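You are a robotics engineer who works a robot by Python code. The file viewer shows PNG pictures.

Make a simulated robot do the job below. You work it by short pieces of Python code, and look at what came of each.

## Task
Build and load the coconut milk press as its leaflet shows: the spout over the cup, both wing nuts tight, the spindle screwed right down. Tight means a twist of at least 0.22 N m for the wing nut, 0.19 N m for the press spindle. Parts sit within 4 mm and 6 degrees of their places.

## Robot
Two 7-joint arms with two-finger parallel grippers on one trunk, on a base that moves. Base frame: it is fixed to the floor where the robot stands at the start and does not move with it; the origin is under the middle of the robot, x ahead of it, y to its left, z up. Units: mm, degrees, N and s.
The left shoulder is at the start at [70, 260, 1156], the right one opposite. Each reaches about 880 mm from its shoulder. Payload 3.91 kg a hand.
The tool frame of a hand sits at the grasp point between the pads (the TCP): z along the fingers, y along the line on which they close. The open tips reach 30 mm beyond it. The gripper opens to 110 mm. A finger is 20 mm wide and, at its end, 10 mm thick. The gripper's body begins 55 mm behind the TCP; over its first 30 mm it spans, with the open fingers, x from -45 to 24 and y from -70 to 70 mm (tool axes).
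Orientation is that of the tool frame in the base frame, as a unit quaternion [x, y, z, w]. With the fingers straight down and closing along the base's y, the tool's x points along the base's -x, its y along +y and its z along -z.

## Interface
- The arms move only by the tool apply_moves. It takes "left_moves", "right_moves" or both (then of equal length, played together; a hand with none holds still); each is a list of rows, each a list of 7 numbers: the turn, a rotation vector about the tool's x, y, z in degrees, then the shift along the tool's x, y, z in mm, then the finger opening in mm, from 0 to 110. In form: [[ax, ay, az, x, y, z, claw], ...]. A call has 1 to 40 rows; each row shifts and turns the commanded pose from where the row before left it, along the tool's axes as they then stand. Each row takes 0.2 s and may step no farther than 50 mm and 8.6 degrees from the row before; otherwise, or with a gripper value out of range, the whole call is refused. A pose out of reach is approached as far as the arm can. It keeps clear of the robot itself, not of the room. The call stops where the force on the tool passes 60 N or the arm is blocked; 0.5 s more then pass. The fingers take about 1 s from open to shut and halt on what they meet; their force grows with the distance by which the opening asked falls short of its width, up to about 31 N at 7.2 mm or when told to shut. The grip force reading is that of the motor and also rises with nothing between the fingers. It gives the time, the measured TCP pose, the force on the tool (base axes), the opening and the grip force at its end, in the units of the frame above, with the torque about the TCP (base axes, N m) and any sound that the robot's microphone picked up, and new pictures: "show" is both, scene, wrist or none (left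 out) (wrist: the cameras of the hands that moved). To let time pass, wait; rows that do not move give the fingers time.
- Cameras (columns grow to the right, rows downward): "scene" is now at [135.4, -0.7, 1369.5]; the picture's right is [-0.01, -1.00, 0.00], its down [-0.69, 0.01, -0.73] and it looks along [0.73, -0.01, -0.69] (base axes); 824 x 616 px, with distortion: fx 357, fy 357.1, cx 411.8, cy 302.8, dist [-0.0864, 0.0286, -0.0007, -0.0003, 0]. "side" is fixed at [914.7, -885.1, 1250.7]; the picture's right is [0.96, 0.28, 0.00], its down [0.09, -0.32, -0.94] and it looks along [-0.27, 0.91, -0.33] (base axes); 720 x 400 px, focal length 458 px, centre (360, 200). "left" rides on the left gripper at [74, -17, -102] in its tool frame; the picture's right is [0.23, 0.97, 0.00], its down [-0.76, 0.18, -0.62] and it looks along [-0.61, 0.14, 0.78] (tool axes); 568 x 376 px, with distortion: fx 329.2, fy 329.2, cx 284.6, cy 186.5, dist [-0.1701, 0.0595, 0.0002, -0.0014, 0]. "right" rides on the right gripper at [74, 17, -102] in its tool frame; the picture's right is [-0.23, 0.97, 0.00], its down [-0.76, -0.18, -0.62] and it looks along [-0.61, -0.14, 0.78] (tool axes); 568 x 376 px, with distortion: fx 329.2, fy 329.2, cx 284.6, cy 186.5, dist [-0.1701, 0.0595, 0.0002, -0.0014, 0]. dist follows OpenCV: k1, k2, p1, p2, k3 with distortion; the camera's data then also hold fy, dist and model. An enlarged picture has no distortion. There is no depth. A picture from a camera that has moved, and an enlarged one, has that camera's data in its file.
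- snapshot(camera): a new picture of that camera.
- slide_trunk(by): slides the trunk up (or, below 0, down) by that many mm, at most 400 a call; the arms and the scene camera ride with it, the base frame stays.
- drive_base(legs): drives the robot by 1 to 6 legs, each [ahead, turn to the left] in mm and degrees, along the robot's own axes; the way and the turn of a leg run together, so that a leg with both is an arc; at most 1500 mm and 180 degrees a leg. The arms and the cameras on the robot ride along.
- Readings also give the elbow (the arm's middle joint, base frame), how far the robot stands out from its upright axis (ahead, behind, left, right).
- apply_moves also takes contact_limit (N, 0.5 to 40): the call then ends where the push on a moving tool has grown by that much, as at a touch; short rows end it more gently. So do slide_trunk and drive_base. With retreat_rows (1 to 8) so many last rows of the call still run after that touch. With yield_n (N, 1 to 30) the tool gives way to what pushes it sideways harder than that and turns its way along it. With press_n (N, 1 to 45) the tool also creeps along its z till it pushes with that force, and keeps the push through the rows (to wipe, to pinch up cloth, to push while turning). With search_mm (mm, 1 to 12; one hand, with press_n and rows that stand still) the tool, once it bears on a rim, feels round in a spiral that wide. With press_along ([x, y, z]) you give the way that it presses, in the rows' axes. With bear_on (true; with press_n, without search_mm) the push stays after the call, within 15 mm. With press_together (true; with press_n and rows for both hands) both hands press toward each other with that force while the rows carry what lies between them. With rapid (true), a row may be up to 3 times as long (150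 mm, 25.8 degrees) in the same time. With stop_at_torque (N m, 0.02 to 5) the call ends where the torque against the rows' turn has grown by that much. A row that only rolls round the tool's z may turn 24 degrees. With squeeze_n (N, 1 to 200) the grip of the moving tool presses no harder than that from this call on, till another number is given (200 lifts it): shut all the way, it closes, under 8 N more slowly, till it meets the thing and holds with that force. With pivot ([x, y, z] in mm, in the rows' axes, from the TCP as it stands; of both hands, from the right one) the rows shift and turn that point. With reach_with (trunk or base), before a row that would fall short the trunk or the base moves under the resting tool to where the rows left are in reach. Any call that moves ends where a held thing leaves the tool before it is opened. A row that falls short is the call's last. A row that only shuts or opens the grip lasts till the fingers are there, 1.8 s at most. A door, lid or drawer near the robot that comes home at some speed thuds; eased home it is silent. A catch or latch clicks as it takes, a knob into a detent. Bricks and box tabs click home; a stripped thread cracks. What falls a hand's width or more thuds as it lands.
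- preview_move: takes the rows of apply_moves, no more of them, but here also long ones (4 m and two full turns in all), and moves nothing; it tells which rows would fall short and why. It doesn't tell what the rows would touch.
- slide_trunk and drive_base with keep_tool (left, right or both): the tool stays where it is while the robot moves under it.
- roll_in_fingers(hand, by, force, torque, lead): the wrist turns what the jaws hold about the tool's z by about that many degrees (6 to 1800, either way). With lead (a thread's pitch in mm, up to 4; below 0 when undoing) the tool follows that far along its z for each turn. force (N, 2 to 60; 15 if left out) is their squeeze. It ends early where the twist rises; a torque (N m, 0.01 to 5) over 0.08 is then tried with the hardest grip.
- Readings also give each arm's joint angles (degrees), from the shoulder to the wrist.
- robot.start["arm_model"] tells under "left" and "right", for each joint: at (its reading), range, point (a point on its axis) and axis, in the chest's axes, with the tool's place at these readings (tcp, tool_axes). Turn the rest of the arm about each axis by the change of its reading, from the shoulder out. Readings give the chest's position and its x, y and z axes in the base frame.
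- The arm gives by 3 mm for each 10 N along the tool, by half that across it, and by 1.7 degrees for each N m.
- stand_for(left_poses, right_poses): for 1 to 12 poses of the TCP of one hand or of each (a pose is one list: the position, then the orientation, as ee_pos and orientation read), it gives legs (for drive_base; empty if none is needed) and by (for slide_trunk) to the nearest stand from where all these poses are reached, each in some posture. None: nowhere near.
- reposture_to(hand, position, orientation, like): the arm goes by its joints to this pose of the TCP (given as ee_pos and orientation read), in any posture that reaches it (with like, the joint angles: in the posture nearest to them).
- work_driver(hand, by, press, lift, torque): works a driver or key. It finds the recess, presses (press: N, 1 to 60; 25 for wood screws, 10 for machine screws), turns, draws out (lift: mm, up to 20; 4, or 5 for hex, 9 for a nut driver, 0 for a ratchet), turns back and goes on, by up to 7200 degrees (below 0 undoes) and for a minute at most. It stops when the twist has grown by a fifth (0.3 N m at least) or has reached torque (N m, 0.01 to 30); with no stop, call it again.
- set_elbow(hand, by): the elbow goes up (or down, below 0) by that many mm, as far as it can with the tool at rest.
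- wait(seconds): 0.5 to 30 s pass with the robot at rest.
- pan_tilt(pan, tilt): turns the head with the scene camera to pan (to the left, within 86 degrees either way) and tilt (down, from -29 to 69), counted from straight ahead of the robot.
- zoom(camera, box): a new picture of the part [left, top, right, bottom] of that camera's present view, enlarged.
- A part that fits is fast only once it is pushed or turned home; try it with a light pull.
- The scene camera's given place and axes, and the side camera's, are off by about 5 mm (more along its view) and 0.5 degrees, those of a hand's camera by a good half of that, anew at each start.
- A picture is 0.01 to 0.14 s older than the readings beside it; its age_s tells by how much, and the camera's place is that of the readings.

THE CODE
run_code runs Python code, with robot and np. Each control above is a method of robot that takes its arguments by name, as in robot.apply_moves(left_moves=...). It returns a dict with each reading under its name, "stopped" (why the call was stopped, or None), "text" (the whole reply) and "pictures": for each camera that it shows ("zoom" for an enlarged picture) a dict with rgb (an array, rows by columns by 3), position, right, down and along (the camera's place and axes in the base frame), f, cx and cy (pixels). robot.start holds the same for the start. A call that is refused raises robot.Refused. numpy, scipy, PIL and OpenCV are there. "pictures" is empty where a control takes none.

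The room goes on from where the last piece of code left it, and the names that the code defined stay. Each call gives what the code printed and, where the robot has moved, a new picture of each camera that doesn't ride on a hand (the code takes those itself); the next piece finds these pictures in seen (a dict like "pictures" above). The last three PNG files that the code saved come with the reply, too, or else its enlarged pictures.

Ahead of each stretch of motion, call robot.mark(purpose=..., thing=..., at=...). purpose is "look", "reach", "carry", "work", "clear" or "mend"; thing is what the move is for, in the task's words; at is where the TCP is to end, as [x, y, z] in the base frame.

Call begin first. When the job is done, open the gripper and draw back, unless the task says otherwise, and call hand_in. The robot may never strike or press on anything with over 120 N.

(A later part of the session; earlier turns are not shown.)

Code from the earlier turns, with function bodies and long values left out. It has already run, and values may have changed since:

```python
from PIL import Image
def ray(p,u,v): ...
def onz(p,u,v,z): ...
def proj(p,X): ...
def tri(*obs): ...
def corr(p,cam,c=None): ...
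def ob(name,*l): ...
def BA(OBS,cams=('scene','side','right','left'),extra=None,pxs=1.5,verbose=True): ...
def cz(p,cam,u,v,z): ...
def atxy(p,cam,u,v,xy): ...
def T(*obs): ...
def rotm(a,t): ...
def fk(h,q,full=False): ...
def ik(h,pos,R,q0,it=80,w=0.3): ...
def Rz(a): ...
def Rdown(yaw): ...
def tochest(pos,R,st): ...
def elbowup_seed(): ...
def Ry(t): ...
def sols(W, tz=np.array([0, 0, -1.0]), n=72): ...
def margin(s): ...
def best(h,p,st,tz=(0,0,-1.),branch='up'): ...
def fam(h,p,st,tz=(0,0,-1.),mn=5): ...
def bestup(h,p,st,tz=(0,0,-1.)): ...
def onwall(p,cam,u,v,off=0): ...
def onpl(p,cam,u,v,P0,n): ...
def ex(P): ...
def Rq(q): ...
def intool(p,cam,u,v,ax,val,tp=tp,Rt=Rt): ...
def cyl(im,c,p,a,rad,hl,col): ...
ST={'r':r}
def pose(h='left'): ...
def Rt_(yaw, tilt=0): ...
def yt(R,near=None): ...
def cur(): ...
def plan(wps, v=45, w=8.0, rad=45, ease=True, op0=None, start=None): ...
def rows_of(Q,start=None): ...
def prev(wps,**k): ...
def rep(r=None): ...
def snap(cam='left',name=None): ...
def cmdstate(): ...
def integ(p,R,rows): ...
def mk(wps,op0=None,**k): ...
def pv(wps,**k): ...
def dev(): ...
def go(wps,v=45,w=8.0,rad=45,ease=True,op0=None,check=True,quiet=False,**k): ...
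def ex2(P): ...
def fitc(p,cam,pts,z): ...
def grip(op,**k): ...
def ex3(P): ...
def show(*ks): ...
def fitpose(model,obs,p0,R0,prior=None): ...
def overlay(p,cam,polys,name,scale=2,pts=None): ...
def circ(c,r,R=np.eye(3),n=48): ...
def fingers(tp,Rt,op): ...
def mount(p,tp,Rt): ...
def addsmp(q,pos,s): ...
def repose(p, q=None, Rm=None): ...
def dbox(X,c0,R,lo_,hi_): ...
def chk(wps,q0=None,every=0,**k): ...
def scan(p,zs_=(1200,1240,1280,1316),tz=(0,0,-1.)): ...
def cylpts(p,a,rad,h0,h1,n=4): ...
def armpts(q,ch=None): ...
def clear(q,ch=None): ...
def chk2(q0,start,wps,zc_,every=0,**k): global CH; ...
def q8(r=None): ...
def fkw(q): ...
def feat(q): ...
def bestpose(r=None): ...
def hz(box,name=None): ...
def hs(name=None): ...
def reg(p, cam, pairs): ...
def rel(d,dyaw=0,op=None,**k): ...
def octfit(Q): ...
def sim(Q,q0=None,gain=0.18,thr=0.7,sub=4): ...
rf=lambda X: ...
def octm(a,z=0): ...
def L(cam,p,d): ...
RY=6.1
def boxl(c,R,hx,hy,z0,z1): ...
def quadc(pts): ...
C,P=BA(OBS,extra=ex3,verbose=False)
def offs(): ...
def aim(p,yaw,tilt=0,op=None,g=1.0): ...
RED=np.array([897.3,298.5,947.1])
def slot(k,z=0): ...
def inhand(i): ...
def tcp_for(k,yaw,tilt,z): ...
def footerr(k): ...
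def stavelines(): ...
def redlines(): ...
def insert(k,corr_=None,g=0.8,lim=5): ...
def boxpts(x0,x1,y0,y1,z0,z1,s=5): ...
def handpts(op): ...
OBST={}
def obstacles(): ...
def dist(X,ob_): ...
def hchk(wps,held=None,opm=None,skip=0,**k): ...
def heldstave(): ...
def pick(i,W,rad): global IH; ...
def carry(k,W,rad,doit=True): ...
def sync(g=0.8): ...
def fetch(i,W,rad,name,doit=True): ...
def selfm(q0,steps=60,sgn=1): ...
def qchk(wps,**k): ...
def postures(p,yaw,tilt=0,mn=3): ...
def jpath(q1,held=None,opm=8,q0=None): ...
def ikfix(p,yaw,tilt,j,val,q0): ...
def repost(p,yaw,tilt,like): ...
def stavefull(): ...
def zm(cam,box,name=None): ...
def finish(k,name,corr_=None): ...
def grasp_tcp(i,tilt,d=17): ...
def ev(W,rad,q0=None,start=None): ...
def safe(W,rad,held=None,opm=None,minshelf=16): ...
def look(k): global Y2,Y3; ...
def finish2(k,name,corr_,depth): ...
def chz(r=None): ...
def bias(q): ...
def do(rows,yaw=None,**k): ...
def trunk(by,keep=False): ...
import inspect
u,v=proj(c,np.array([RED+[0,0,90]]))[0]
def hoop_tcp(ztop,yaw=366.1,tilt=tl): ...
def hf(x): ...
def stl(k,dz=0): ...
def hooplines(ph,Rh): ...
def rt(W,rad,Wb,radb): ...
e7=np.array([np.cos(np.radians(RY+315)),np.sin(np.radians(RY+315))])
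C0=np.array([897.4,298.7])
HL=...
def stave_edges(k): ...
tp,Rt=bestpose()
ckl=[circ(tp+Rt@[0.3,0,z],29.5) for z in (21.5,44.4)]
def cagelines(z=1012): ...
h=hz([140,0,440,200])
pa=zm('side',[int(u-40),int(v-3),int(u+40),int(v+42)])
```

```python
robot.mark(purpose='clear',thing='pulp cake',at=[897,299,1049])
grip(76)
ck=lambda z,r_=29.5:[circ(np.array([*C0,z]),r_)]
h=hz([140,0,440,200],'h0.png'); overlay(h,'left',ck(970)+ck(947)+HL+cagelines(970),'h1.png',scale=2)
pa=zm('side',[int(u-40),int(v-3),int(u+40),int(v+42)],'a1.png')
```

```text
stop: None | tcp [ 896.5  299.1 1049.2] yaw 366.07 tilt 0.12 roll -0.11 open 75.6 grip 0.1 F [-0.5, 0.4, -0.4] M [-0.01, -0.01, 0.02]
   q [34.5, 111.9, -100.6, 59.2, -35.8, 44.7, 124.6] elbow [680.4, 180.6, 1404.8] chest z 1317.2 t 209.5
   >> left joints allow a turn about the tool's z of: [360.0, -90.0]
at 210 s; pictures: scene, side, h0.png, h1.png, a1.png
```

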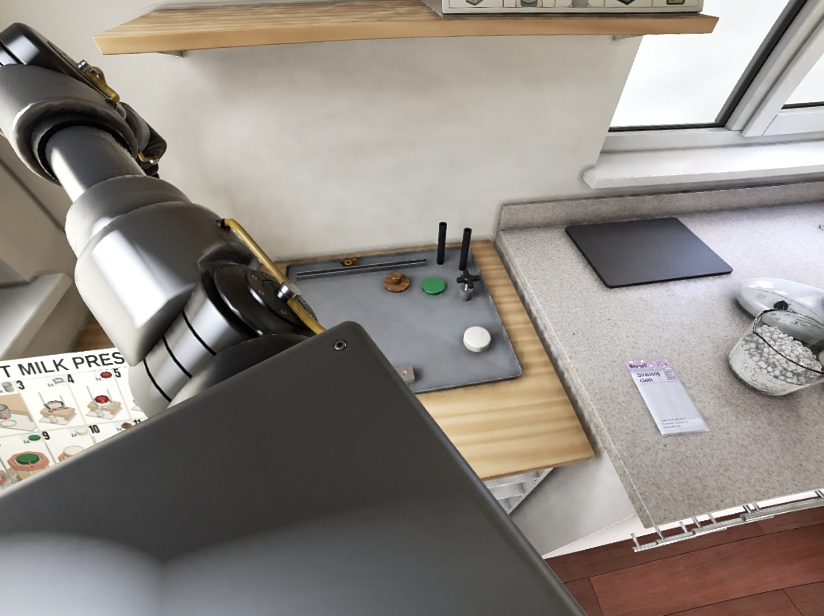

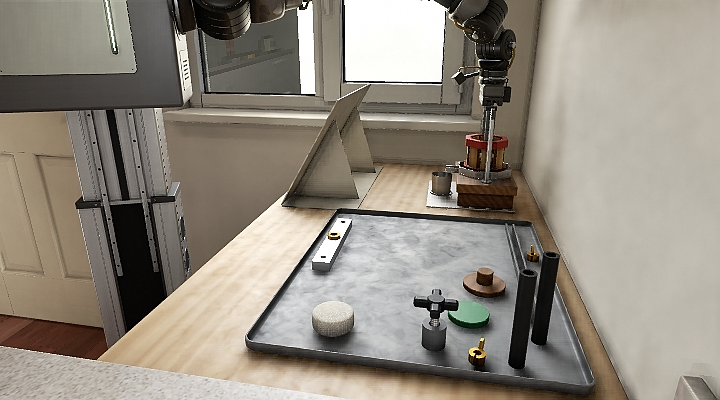

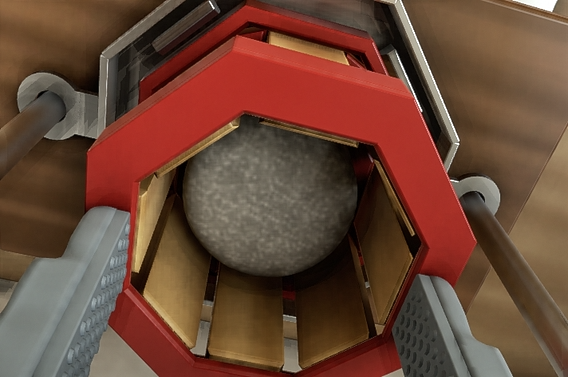

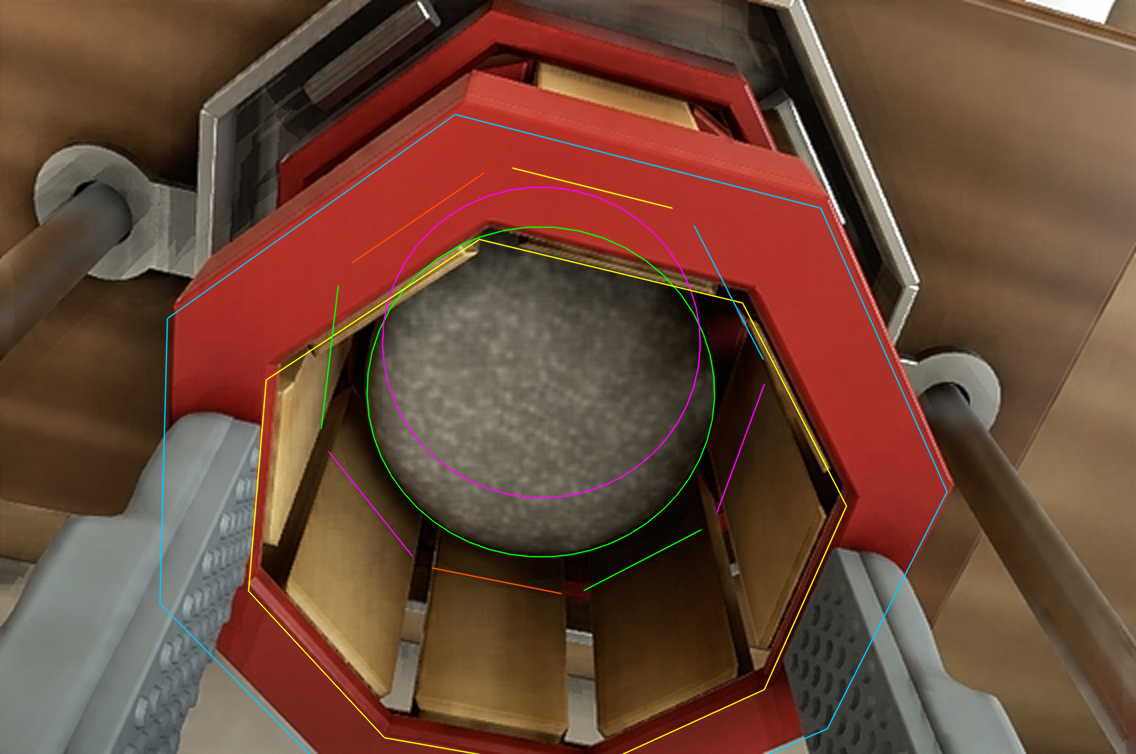

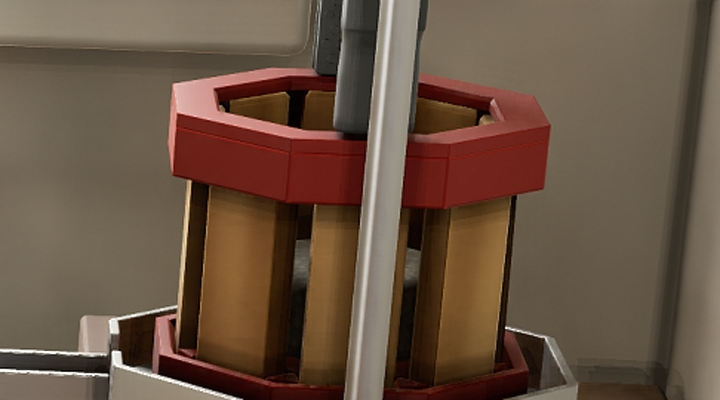

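```python
def up(name,s=2):
    im=Image.open(name); im.resize((im.width*s,im.height*s),Image.BICUBIC).save(name)
pA=zm('side',[395,275,555,375],'a.png'); up('a.png')
pB=zm('scene',[410,235,510,310],'b.png'); 
pD=zm('scene',[440,305,520,365],'c.png')
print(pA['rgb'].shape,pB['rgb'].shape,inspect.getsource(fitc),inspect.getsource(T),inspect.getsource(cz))
```

```text
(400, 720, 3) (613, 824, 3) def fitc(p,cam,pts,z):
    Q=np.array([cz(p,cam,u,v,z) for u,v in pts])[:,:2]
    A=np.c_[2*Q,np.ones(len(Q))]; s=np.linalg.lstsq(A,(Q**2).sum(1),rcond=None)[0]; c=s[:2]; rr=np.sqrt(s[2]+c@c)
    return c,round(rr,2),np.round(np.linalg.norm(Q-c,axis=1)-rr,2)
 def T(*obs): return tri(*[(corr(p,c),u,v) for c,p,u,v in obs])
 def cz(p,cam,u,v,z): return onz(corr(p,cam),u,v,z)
at 210 s; pictures: a.png, b.png, c.png
```

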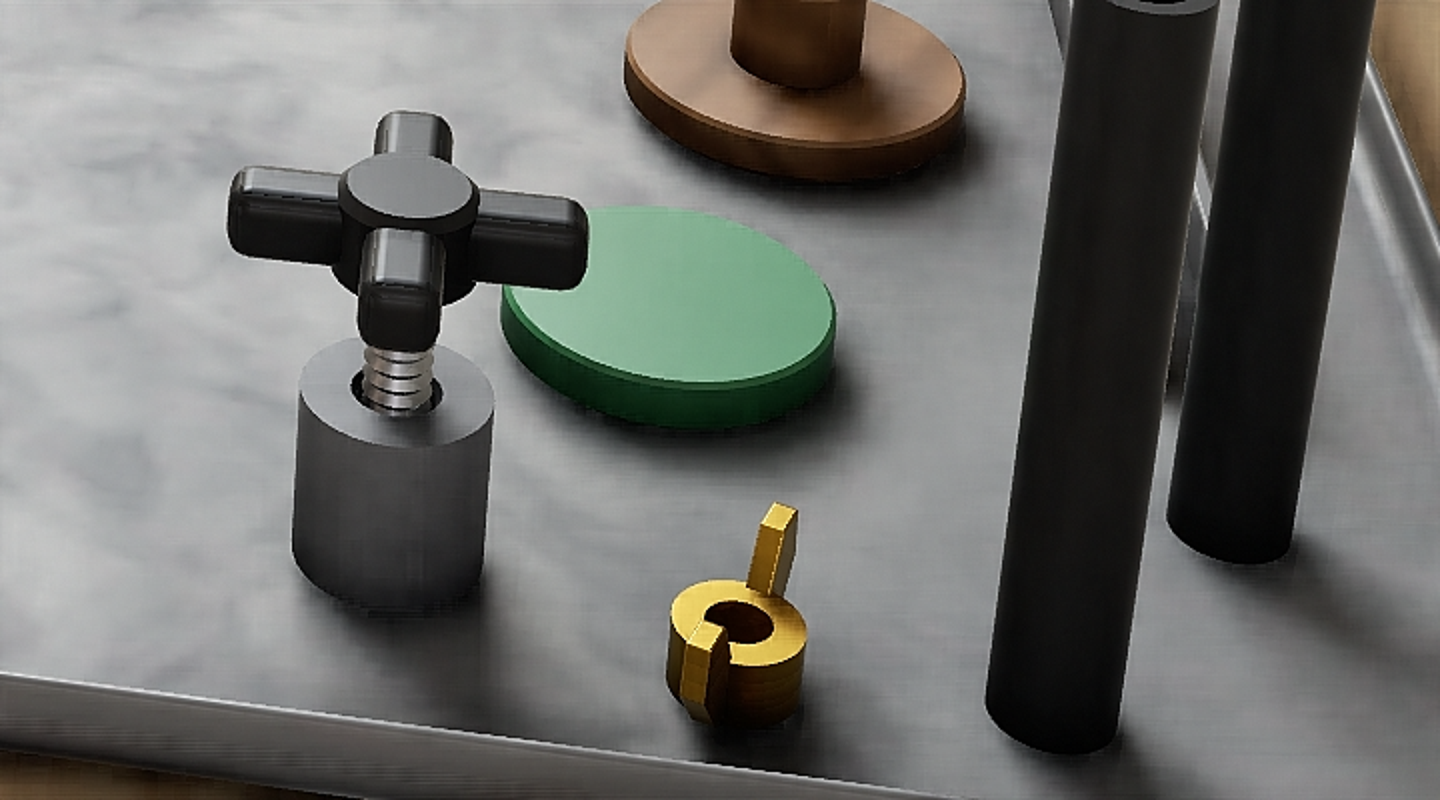

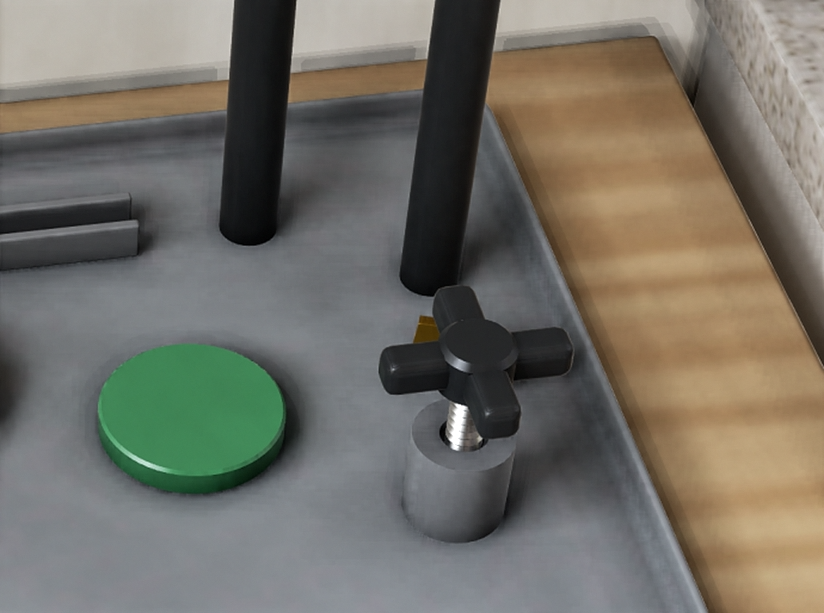

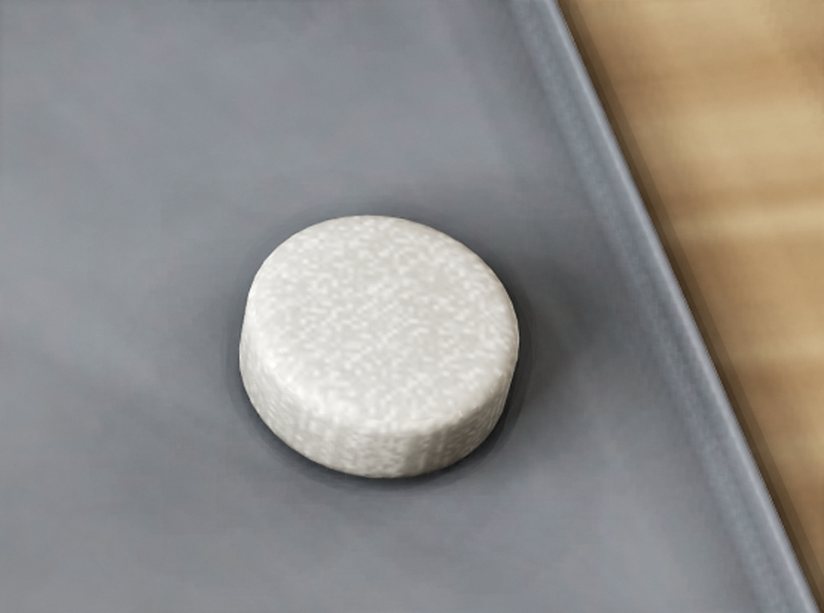

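```python
H=lambda a,b:(hf(a),hf(b))
print('spin top',T(('side',pA,*H(410,185)),('scene',pB,479,345)))
print('green top',T(('side',pA,*H(668,294)),('scene',pB,192,408)))
print('holder top',T(('side',pA,*H(397,391)),('scene',pB,463,435)))
# arm tips (top of rounded end), at z=931
for nm,(a,b) in dict(xm=(232,180),xp=(588,213),yp=(414,113),ym=(400,285)).items(): print(nm,cz(pA,'side',*H(a,b),930))
for nm,(a,b) in dict(xm=(498,412),xp=(453,287),yp=(381,356),ym=(572,336)).items(): print(nm,cz(pB,'scene',a,b,931))
print('nut hub', fitc(pA,'side',[H(670,612),H(700,584),H(806,628),H(790,658),H(740,665),H(672,625),H(730,579),H(795,606)],876))
print('nut base',fitc(pA,'side',[H(667,680),H(676,700),H(745,727),H(780,722),H(802,700)],863))
for z in (874,876,878): print(z,cz(pA,'side',*H(739,622),z))
for z in (882,884,886): print(z,cz(pA,'side',*H(784,507),z),cz(pA,'side',*H(699,649),z))
print('cake2',fitc(pD,'scene',[(248,305),(290,240),(368,215),(450,238),(505,290),(519,340)],885))
pE=zm('side',[293,290,373,350],'c.png')
```

```text
spin top (array([ 861.5 , -359.54,  933.44]), array([0.39, 0.39]))
green top (array([ 902.21, -281.91,  872.19]), array([0.3, 0.3]))
holder top (array([ 861.74, -359.57,  894.66]), array([0.23, 0.23]))
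xm [ 832.7  -359.84  930.  ]
xp [ 890.05 -353.92  930.  ]
yp [ 858.73 -329.99  930.  ]
ym [ 863.56 -383.33  930.  ]
xm [ 835.12 -360.7   931.  ]
xp [ 889.38 -357.24  931.  ]
yp [ 861.05 -330.59  931.  ]
ym [ 865.26 -388.77  931.  ]
nut hub (array([ 919.32, -380.11]), np.float64(10.6), array([-0.01, -0.31, -0.16, -0.  ,  0.02,  0.1 ,  0.23,  0.12]))
nut base (array([ 919.47, -378.3 ]), np.float64(10.69), array([-0.17,  0.24, -0.13, -0.  ,  0.06]))
874 [ 919.43 -377.38  874.  ]
876 [ 919.41 -380.07  876.  ]
878 [ 919.39 -382.77  878.  ]
882 [ 924.91 -356.18  882.  ] [ 913.76 -396.5   882.  ]
884 [ 924.86 -359.05  884.  ] [ 913.77 -399.15  884.  ]
886 [ 924.81 -361.92  886.  ] [ 913.79 -401.8   886.  ]
cake2 (array([ 718.03, -359.08]), np.float64(29.59), array([ 0.16, -0.44,  0.43, -0.1 , -0.12,  0.06]))
at 210 s; pictures: c.png
```

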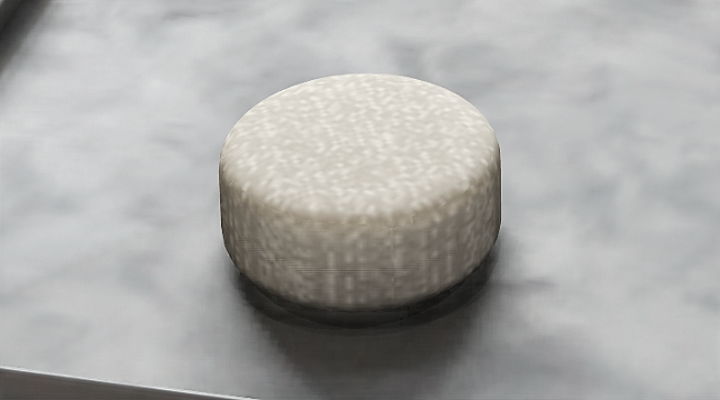

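```python
G=[902.3,-281.8]; c2=[718.0,-359.1]; SP=np.array([861.5,-359.5,933.4]); N1=np.array([919.4,-378.3,874.7])
OBST.update({'spin':('cyl',SP,31,933.5),'fol':('cyl',P['folTop'],33,872),'knob':('cyl',P['folTop'],12,894),'nut1':('cyl',N1,22,884),'cake2':('cyl',np.array([*c2,886]),30,886),
 'bar':('box',np.array([628.7,-103.8,872]),Rz(6.3),np.array([-16,-105,-9]),np.array([16,105,18]))})
for yw in (345,320,290):
    W=[[880,297,1066,366,0,80],[785,275,1062,366,0,80],[780,125,965,366,0,80],[885,-240,945,yw,0,80],[*G,925,yw,0,80],[*G,900,yw,0,80]]
    rad=[15,40,70,25,10]
    print(yw,safe(W,rad))
    q=sim(plan(W,rad=rad,start=cmdstate()))[-1]
    print('  back',ev([[900,-275,940,yw,0,0],[790,130,970,366,0,0],[785,280,1066,366,0,0],[897,299,1064,366,0,0]],[20,70,40],q0=q,start=W[-1]))
```

```text
{'n': 18, 'err': np.float64(0.2), 'shelf': 42, 'leaf': 143, 'j1': (34, 68), 'j5': -80, 'q4': 56, 'end': [67, 56, -80, 56, -75, -5, 133]} 18 rows: every row is in reach
   hand: {'hoop': 1.5, 'spin': 1.7, 'fol': 13.0, 'knob': 16.0, 'nut1': 25.0, 'st1': 10.2, 'st2': 5.4, 'st3': 9.9, 'st5': 8.5, 'st6': 5.4, 'st7': 9.0, 'rodN': 24.5, 'rodF': 22.2}
345 True
  back {'n': 18, 'err': np.float64(0.2), 'shelf': 36, 'leaf': 148, 'j1': (42, 69), 'j5': -78, 'q4': 54, 'end': [43, 112, -96, 55, -53, 41, 112]}
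{'n': 18, 'err': np.float64(0.2), 'shelf': 42, 'leaf': 143, 'j1': (34, 68), 'j5': -81, 'q4': 56, 'end': [67, 56, -81, 56, -75, -5, 108]} 18 rows: every row is in reach
   hand: {'hoop': 1.5, 'spin': 1.7, 'fol': 17.0, 'knob': 15.9, 'st1': 10.2, 'st2': 5.4, 'st3': 9.9, 'st5': 8.5, 'st6': 5.4, 'st7': 9.0, 'rodN': 24.5, 'rodF': 22.2}
320 True
  back {'n': 18, 'err': np.float64(0.2), 'shelf': 37, 'leaf': 148, 'j1': (43, 69), 'j5': -78, 'q4': 54, 'end': [44, 112, -96, 54, -54, 41, 111]}
{'n': 19, 'err': np.float64(0.2), 'shelf': 42, 'leaf': 142, 'j1': (34, 68), 'j5': -81, 'q4': 56, 'end': [67, 56, -80, 56, -75, -5, 78]} 19 rows: every row is in reach
   hand: {'hoop': 1.5, 'spin': 15.3, 'knob': 19.6, 'st1': 10.2, 'st2': 5.4, 'st3': 9.9, 'st5': 8.5, 'st6': 5.4, 'st7': 9.0, 'rodN': 24.5, 'rodF': 22.2}
290 True
  back {'n': 18, 'err': np.float64(0.2), 'shelf': 37, 'leaf': 148, 'j1': (43, 69), 'j5': -78, 'q4': 54, 'end': [44, 112, -96, 54, -54, 41, 111]}
at 210 s; pictures: scene, side
```

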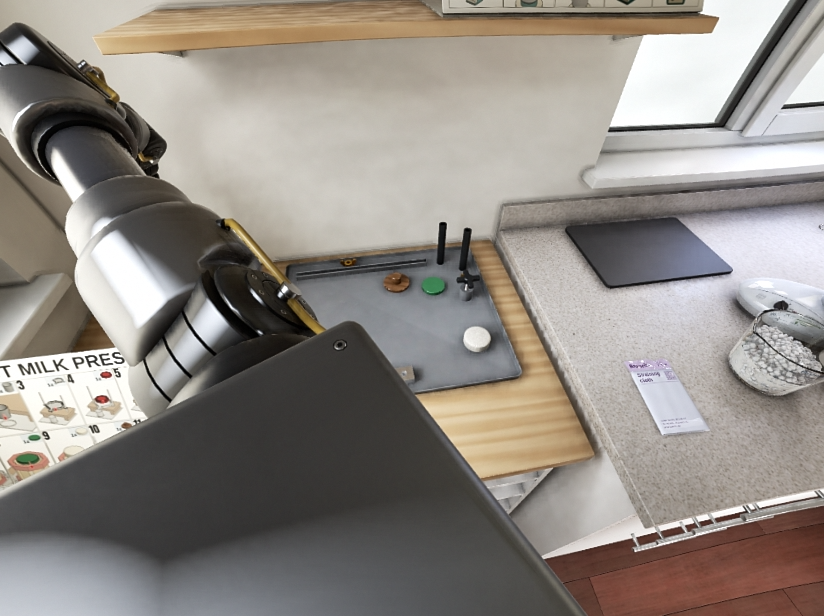

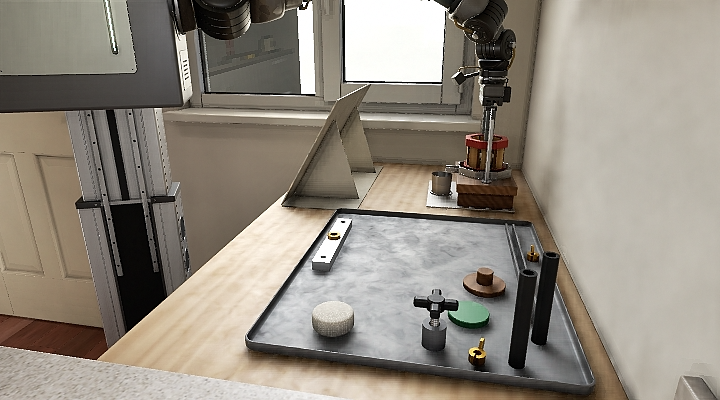

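```python
yw=290
W=[[888,298,1068,366,0,78],[785,275,1062,366,0,78],[780,125,965,366,0,78],[885,-240,948,yw,0,78],[*G,928,yw,0,78],[*G,901,yw,0,78]]
rad=[12,40,70,25,10]
robot.mark(purpose='reach',thing='green disc',at=[*G,896])
if safe(W,rad):
    go(W,rad=rad); tp,Rt=bestpose(); print(offs(),tp,{k:int(x) for k,x in clear(ST['r']['left_joint angles']).items()})
    gl=[circ(np.array([*G,871]),30.5),circ(np.array([*G,863]),30.5)]
    h=hz([140,20,440,220]); overlay(h,'left',gl,'h1.png',scale=2)
    pS=zm('side',[420,275,520,345]); overlay(pS,'side',fingers(tp,Rt,78)+gl,'a1.png',scale=2)
```

```text
{'n': 19, 'err': np.float64(0.2), 'shelf': 38, 'leaf': 142, 'j1': (34, 68), 'j5': -81, 'q4': 56, 'end': [67, 56, -80, 56, -75, -5, 78]} 19 rows: every row is in reach
   hand: {'hoop': 1.5, 'spin': 15.8, 'knob': 22.3, 'st1': 10.2, 'st2': 5.4, 'st3': 9.9, 'st5': 8.5, 'st6': 5.4, 'st7': 9.0, 'rodN': 24.5, 'rodF': 22.2}
stop: None | tcp [ 902.8 -280.9  897.7] yaw 290.20 tilt -0.16 roll -0.03 open 77.4 grip 0.0 F [0.2, -0.1, -0.1] M [-0.05, -0.01, -0.01]
   q [70.2, 56.4, -87.6, 57.1, -72.2, -1.5, 80.2] elbow [771.6, -101.6, 1240.2] chest z 1316.3 t 213.8
   >> left joints allow a turn about the tool's z of: [270.0, -100.0]
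   meas-cmd [ 0.5  0.9 -3.3] [-0.16, -0.03, 0.2] right [156.8, -519.4, 1364.6]
[ 0.66  1.17 -3.34] [ 902.96 -280.63  897.66] {'shelf': 129, 'bracket': 276, 'leaflet': 184, 'wall': 122}
at 214 s; pictures: scene, side, h1.png, a1.png
```

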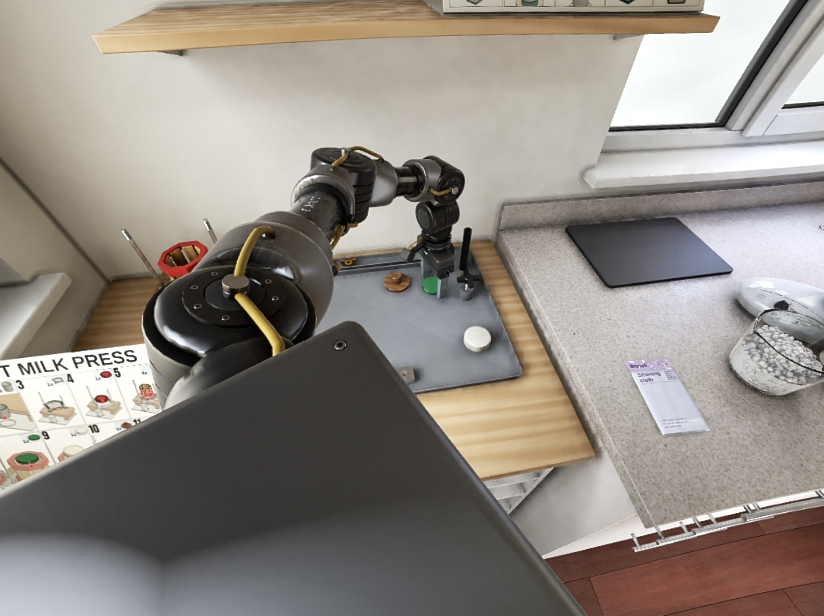

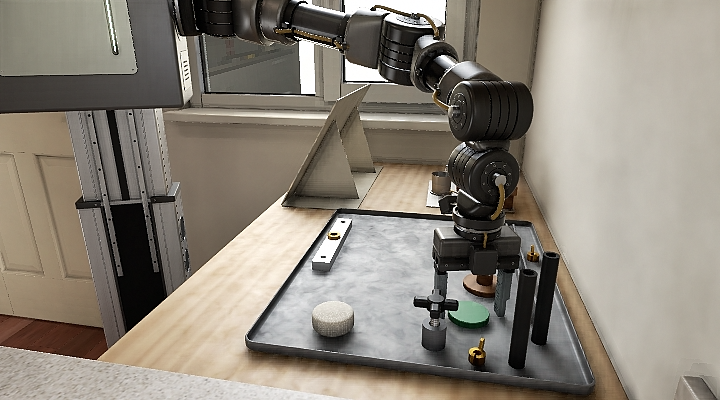

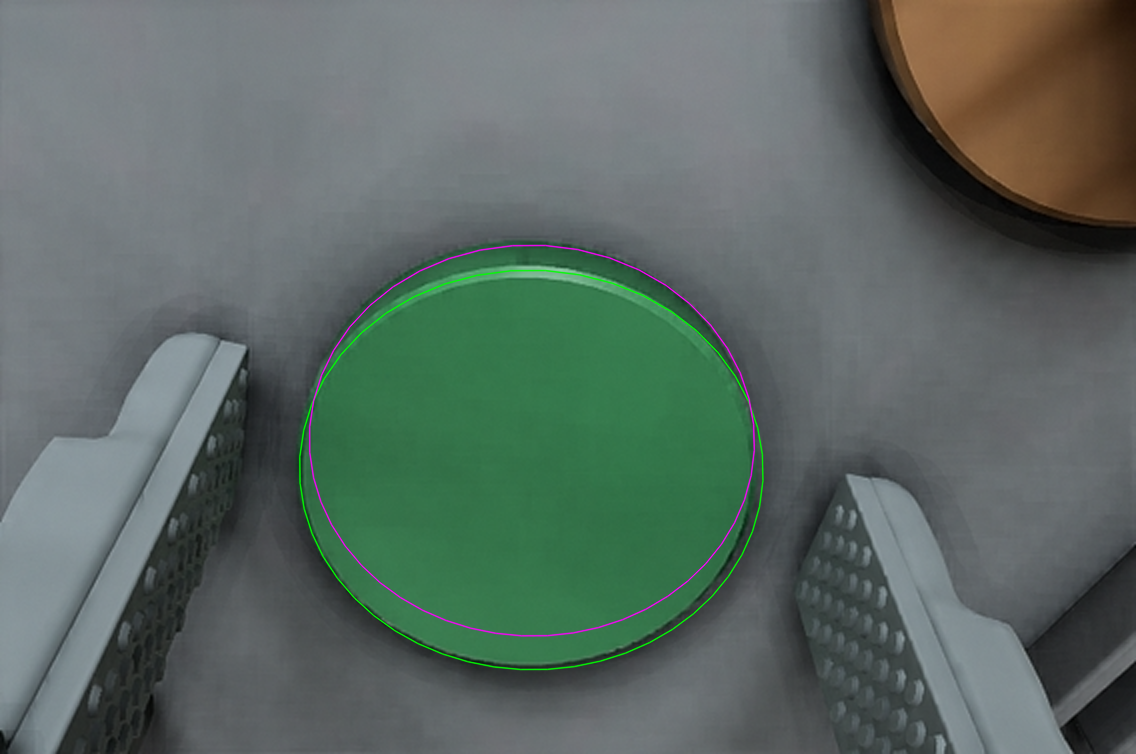

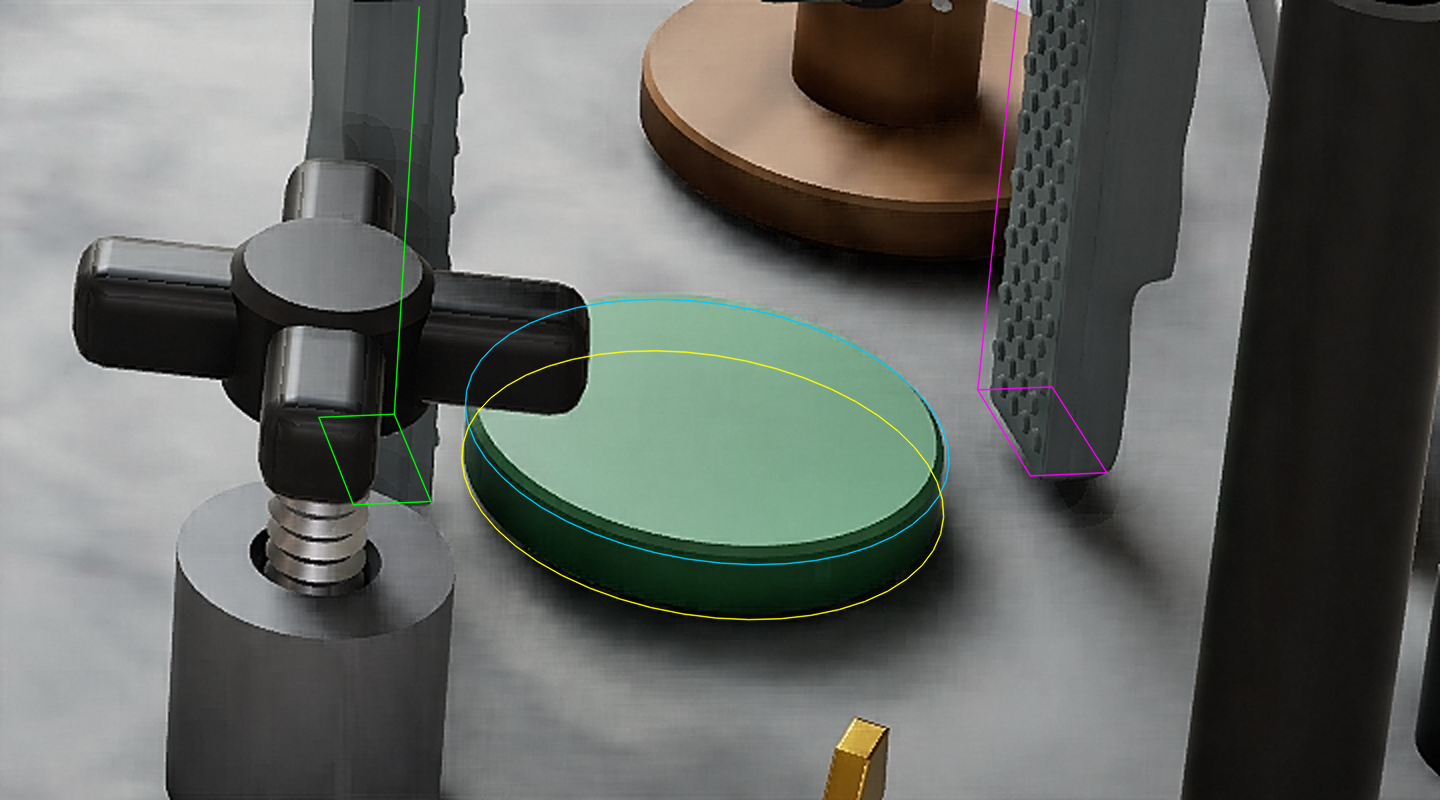

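```python
robot.mark(purpose='reach',thing='green disc',at=[*G,896])
go([rel([-0.8,-0.5,-3.3],op=68)],quiet=True)
grip(0,squeeze_n=12); tp,Rt=bestpose(); print(tp)
gl=[circ(np.array([*G,871.5]),30),circ(np.array([*G,863]),30)]
h=hz([140,20,440,220]); overlay(h,'left',gl+[circ(tp+Rt@[0,0,tp[2]-871.5],30)],'h1.png',scale=2)
pS=zm('side',[420,275,520,345]); overlay(pS,'side',fingers(tp,Rt,60)+gl,'a1.png',scale=2)
```

```text
stop: None | tcp [ 902.  -283.2  895.3] yaw 290.20 tilt 0.00 roll 0.00 open 58.7 grip 11.9 F [-0.2, -0.3, 0.3] M [-0.04, 0.02, 0.02]
   q [70.0, 56.1, -87.5, 56.8, -72.1, -1.6, 80.2] elbow [770.7, -105.6, 1235.1] chest z 1316.3 t 216.3
   >> left joints allow a turn about the tool's z of: [270.0, -100.0]
[ 902.52 -281.89  896.6 ]
at 216 s; pictures: scene, side, h1.png, a1.png
```

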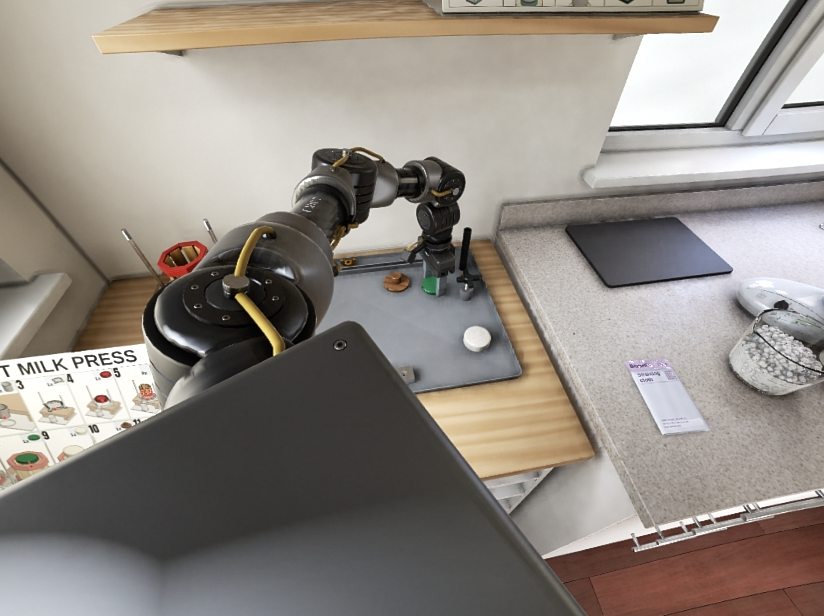

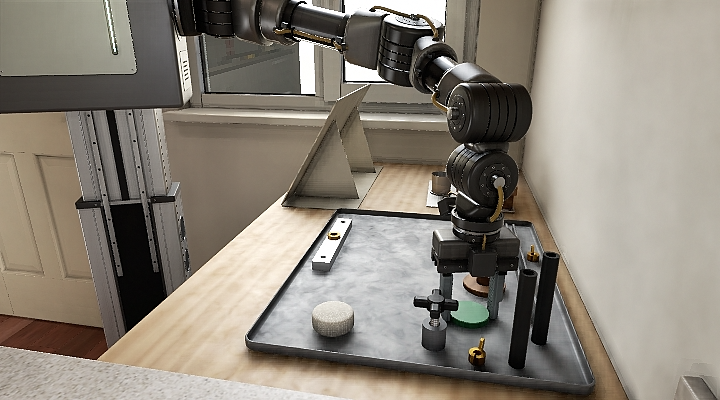

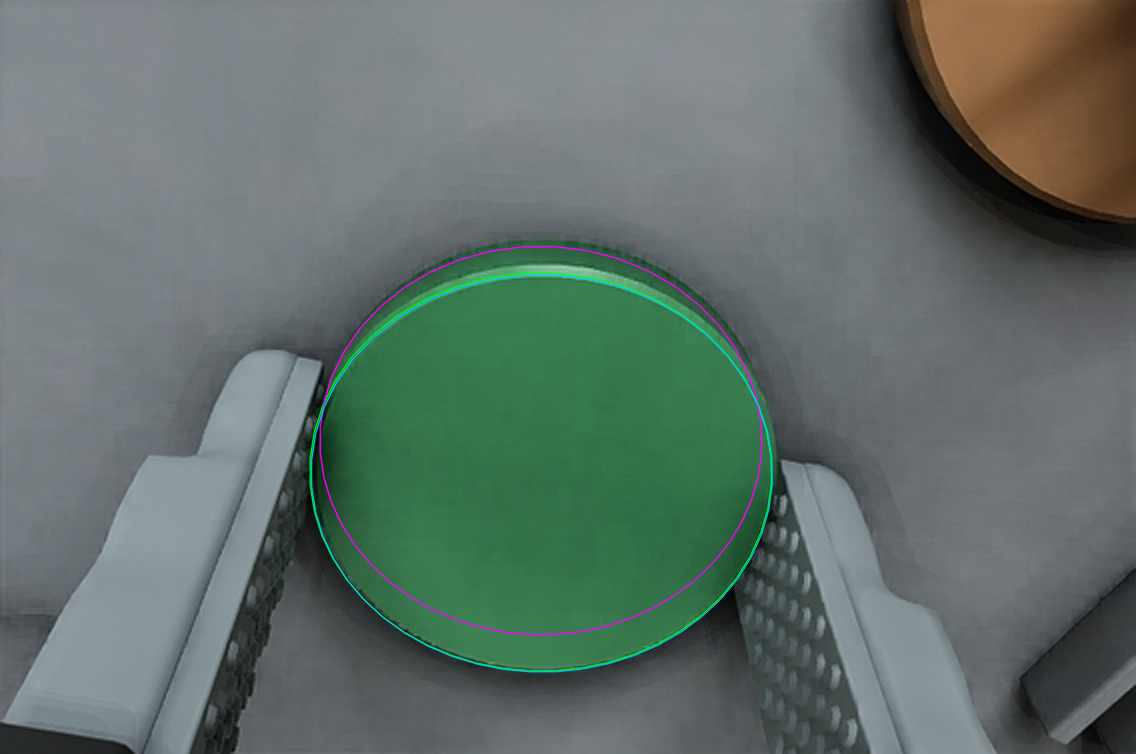

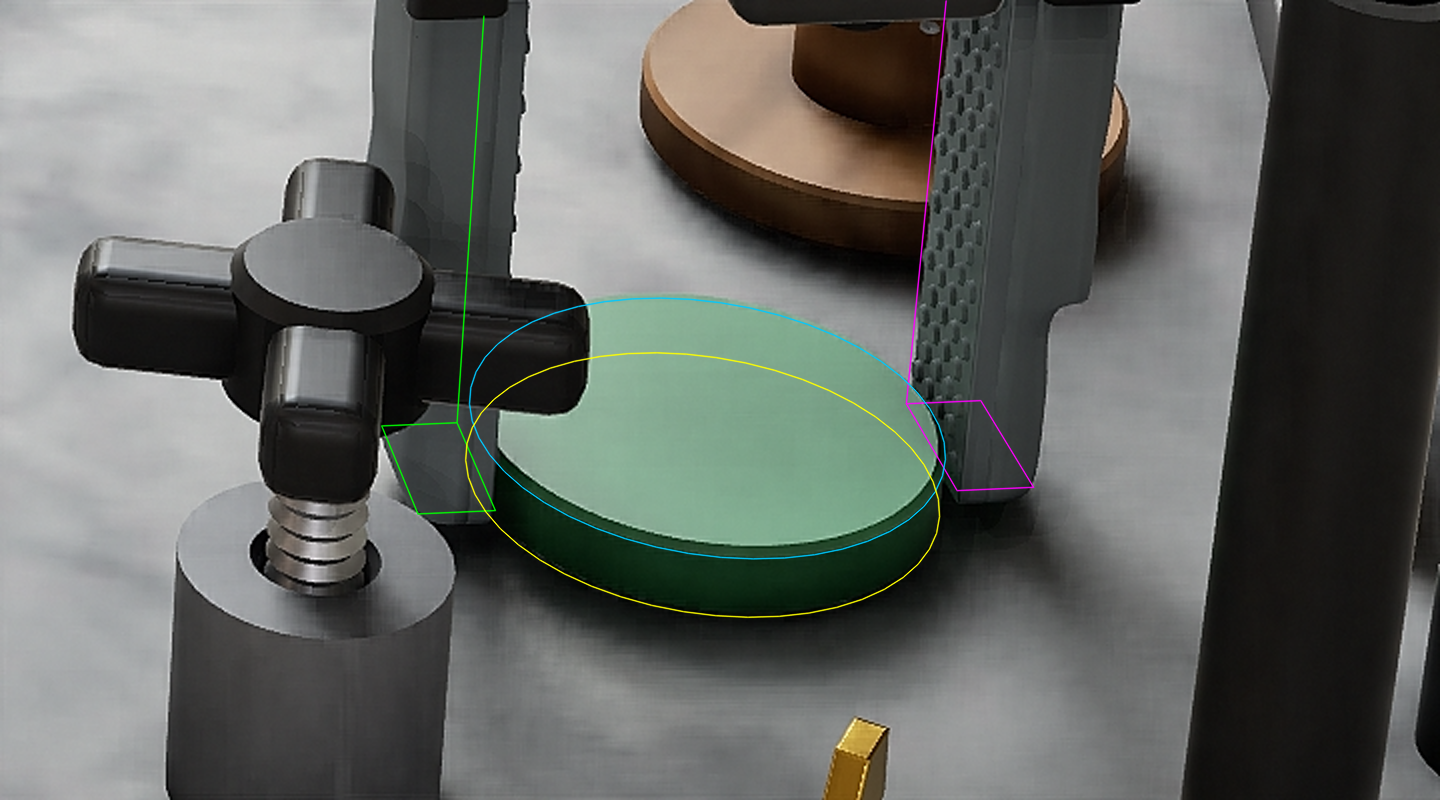

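```python
DK=cylpts(np.zeros(3),np.array([0,0,1.]),30,23,33)
W=[[901,-279,940,290,0,0],[785,130,970,366,0,0],[785,280,1070,366,0,0],[897.6,299.8,1066,366,0,0],[897.6,299.8,1056,366,0,0]]
rad=[20,70,40,8]
robot.mark(purpose='carry',thing='green disc',at=[897,299,1049])
def cagecheck(lines):
    h=hz([140,0,440,200]); overlay(h,'left',lines+HL+[circ(np.array([*P['rodN'][:2],929]),5),circ(np.array([*P['rodF'][:2],929]),5)],'h1.png',scale=2)
    pa=zm('side',[int(u-40),int(v-10),int(u+40),int(v+35)]); overlay(pa,'side',HL+[circ(np.array([*C0,lines[0][0,2]]),30)],'a1.png',scale=2)
if safe(W,rad,held=DK,opm=59):
    go(W,rad=rad); tp,Rt=bestpose(); print(offs(),tp,{k:int(x) for k,x in clear(ST['r']['left_joint angles']).items()})
    cagecheck([circ(tp+Rt@[0.7,0,z],30) for z in (24,32.5)])
```

```text
{'n': 18, 'err': np.float64(0.2), 'shelf': 43, 'leaf': 147, 'j1': (48, 73), 'j5': -76, 'q4': 51, 'end': [48, 111, -97, 52, -58, 39, 107]} 18 rows: every row is in reach
   hand: {'hoop': 9.0, 'spin': 17.9, 'knob': 19.9, 'st1': 14.2, 'st2': 12.9, 'st3': 14.7, 'st5': 14.6, 'st6': 12.9, 'st7': 14.3, 'rodF': 24.7, 'held-hoop': 6.0, 'held-knob': 18.5, 'held-st0': 11.3, 'held-st1': 11.0, 'held-st2': 10.9, 'held-st3': 11.3, 'held-st4': 11.7, 'held-st5': 12.3, 'held-st6': 12.2, 'held-st7': 11.9}
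stop: stopped in row 7 (left hand): the held thing left the tool; the commanded pose is now the measured one | tcp [ 854.  -113.1  949.6] yaw 321.72 tilt 0.12 roll 0.69 open 34.9 grip 0.0 F [-0.4, -0.2, -0.5] M [0.03, 0.0, 0.0]
   q [59.3, 86.3, -77.9, 95.4, -71.9, -4.1, 119.7] elbow [748.6, 84.9, 1294.1] chest z 1315.6 t 218.1
   >> left joints allow a turn about the tool's z of: [290.0, -50.0]
   >> stopped in row 7 (left hand): the held thing left the tool; the commanded pose is now the measured one
   meas-cmd [0. 0. 0.] [0.0, 0.0, 0.0] right [157.5, -522.7, 1362.2]
[-0.51  1.6   1.52] [ 853.49 -111.5   951.12] {'shelf': 76, 'bracket': 114, 'leaflet': 146, 'wall': 156}
at 220 s; pictures: scene, side, h1.png, a1.png
```

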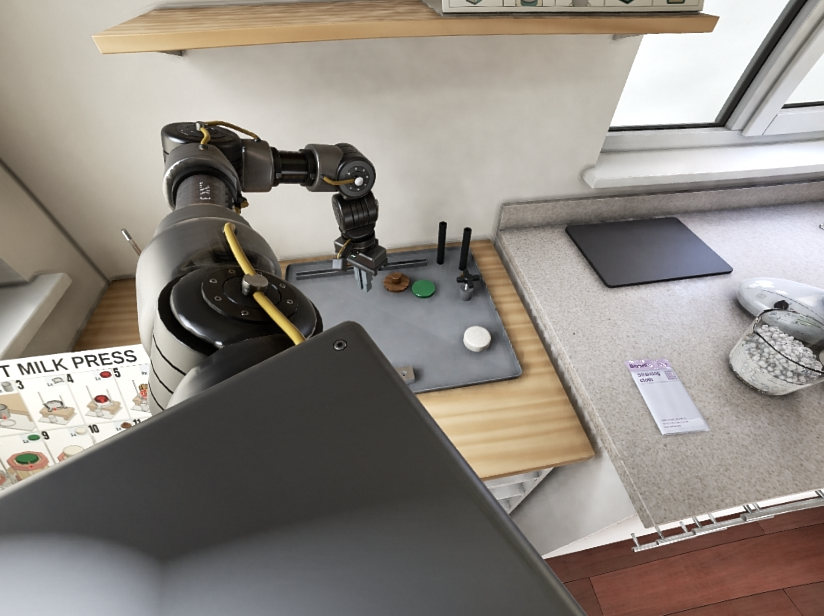

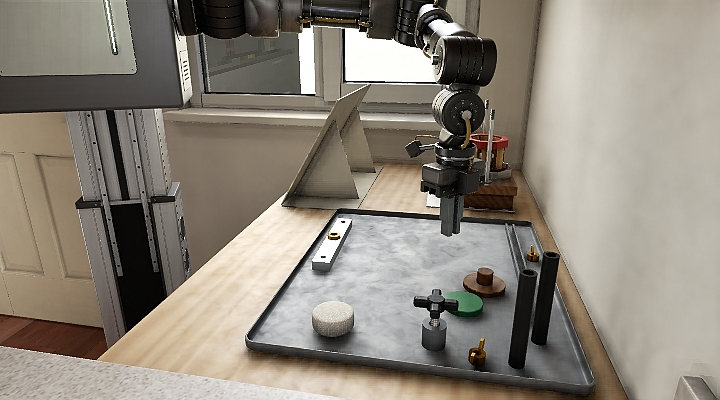

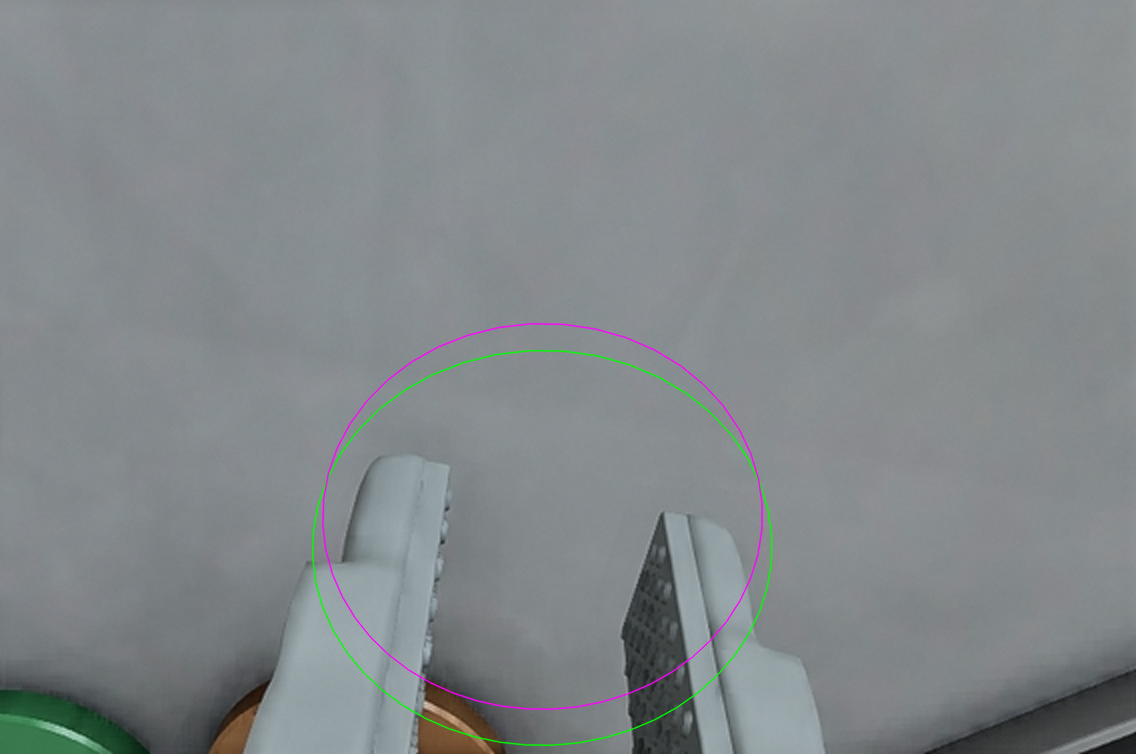

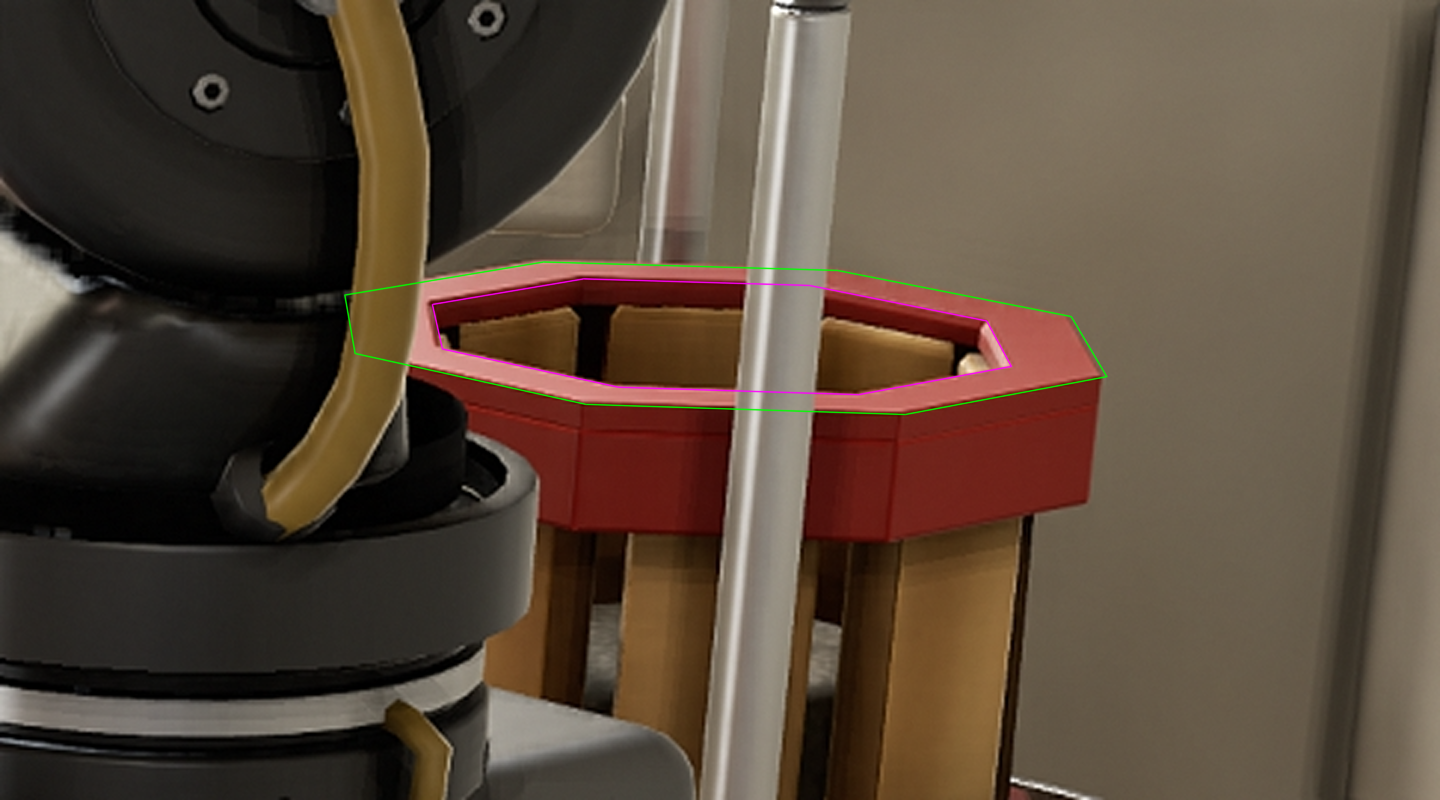

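```python
print(ST['r']['text'])
pA=zm('side',[410,255,530,330],'a.png'); up('a.png')
pB=zm('scene',[370,255,460,322],'b.png'); 
```

```text
time: 218.1
left_ee_pos: [854.0, -113.1, 949.6]
left_orientation: [0.328, 0.945, 0.006, 0.001]
left_contact_force: [-0.4, -0.2, -0.5]
left_moment: [0.03, 0.0, 0.0]
left_opening: 34.9
left_finger_force: 0.0
left_joint angles: [59.3, 86.3, -77.9, 95.4, -71.9, -4.1, 119.7]
left_elbow: [748.6, 84.9, 1294.1]
right_ee_pos: [157.5, -522.7, 1362.2]
right_orientation: [0.498, 0.867, 0.001, 0.0]
right_contact_force: [0.0, -0.9, 0.4]
right_moment: [0.04, 0.07, -0.02]
right_opening: 110.1
right_finger_force: 0.0
right_joint angles: [144.3, 30.3, -91.2, 125.0, -82.4, 53.2, -171.9]
right_elbow: [-90.0, -580.8, 1595.1]
left joints allow a turn about the tool's z of: [290.0, -50.0]
trunk travel left (down, up): [-826.0, 114.0]
robot x, y, heading: [139.2, -132.9, -60.0]
stands out: [395.0, 284.0, 693.0, 486.0]
chest position: [141.4, -136.1, 1315.6]
chest axes: [[0.5046, -0.8634, -0.0034], [0.8634, 0.5046, 0.0001], [0.0016, -0.003, 1.0]]
head pan, tilt: [55.1, 48.0]
stopped in row 7 (left hand): the held thing left the tool; the commanded pose is now the measured one
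at 220 s; pictures: a.png, b.png
```

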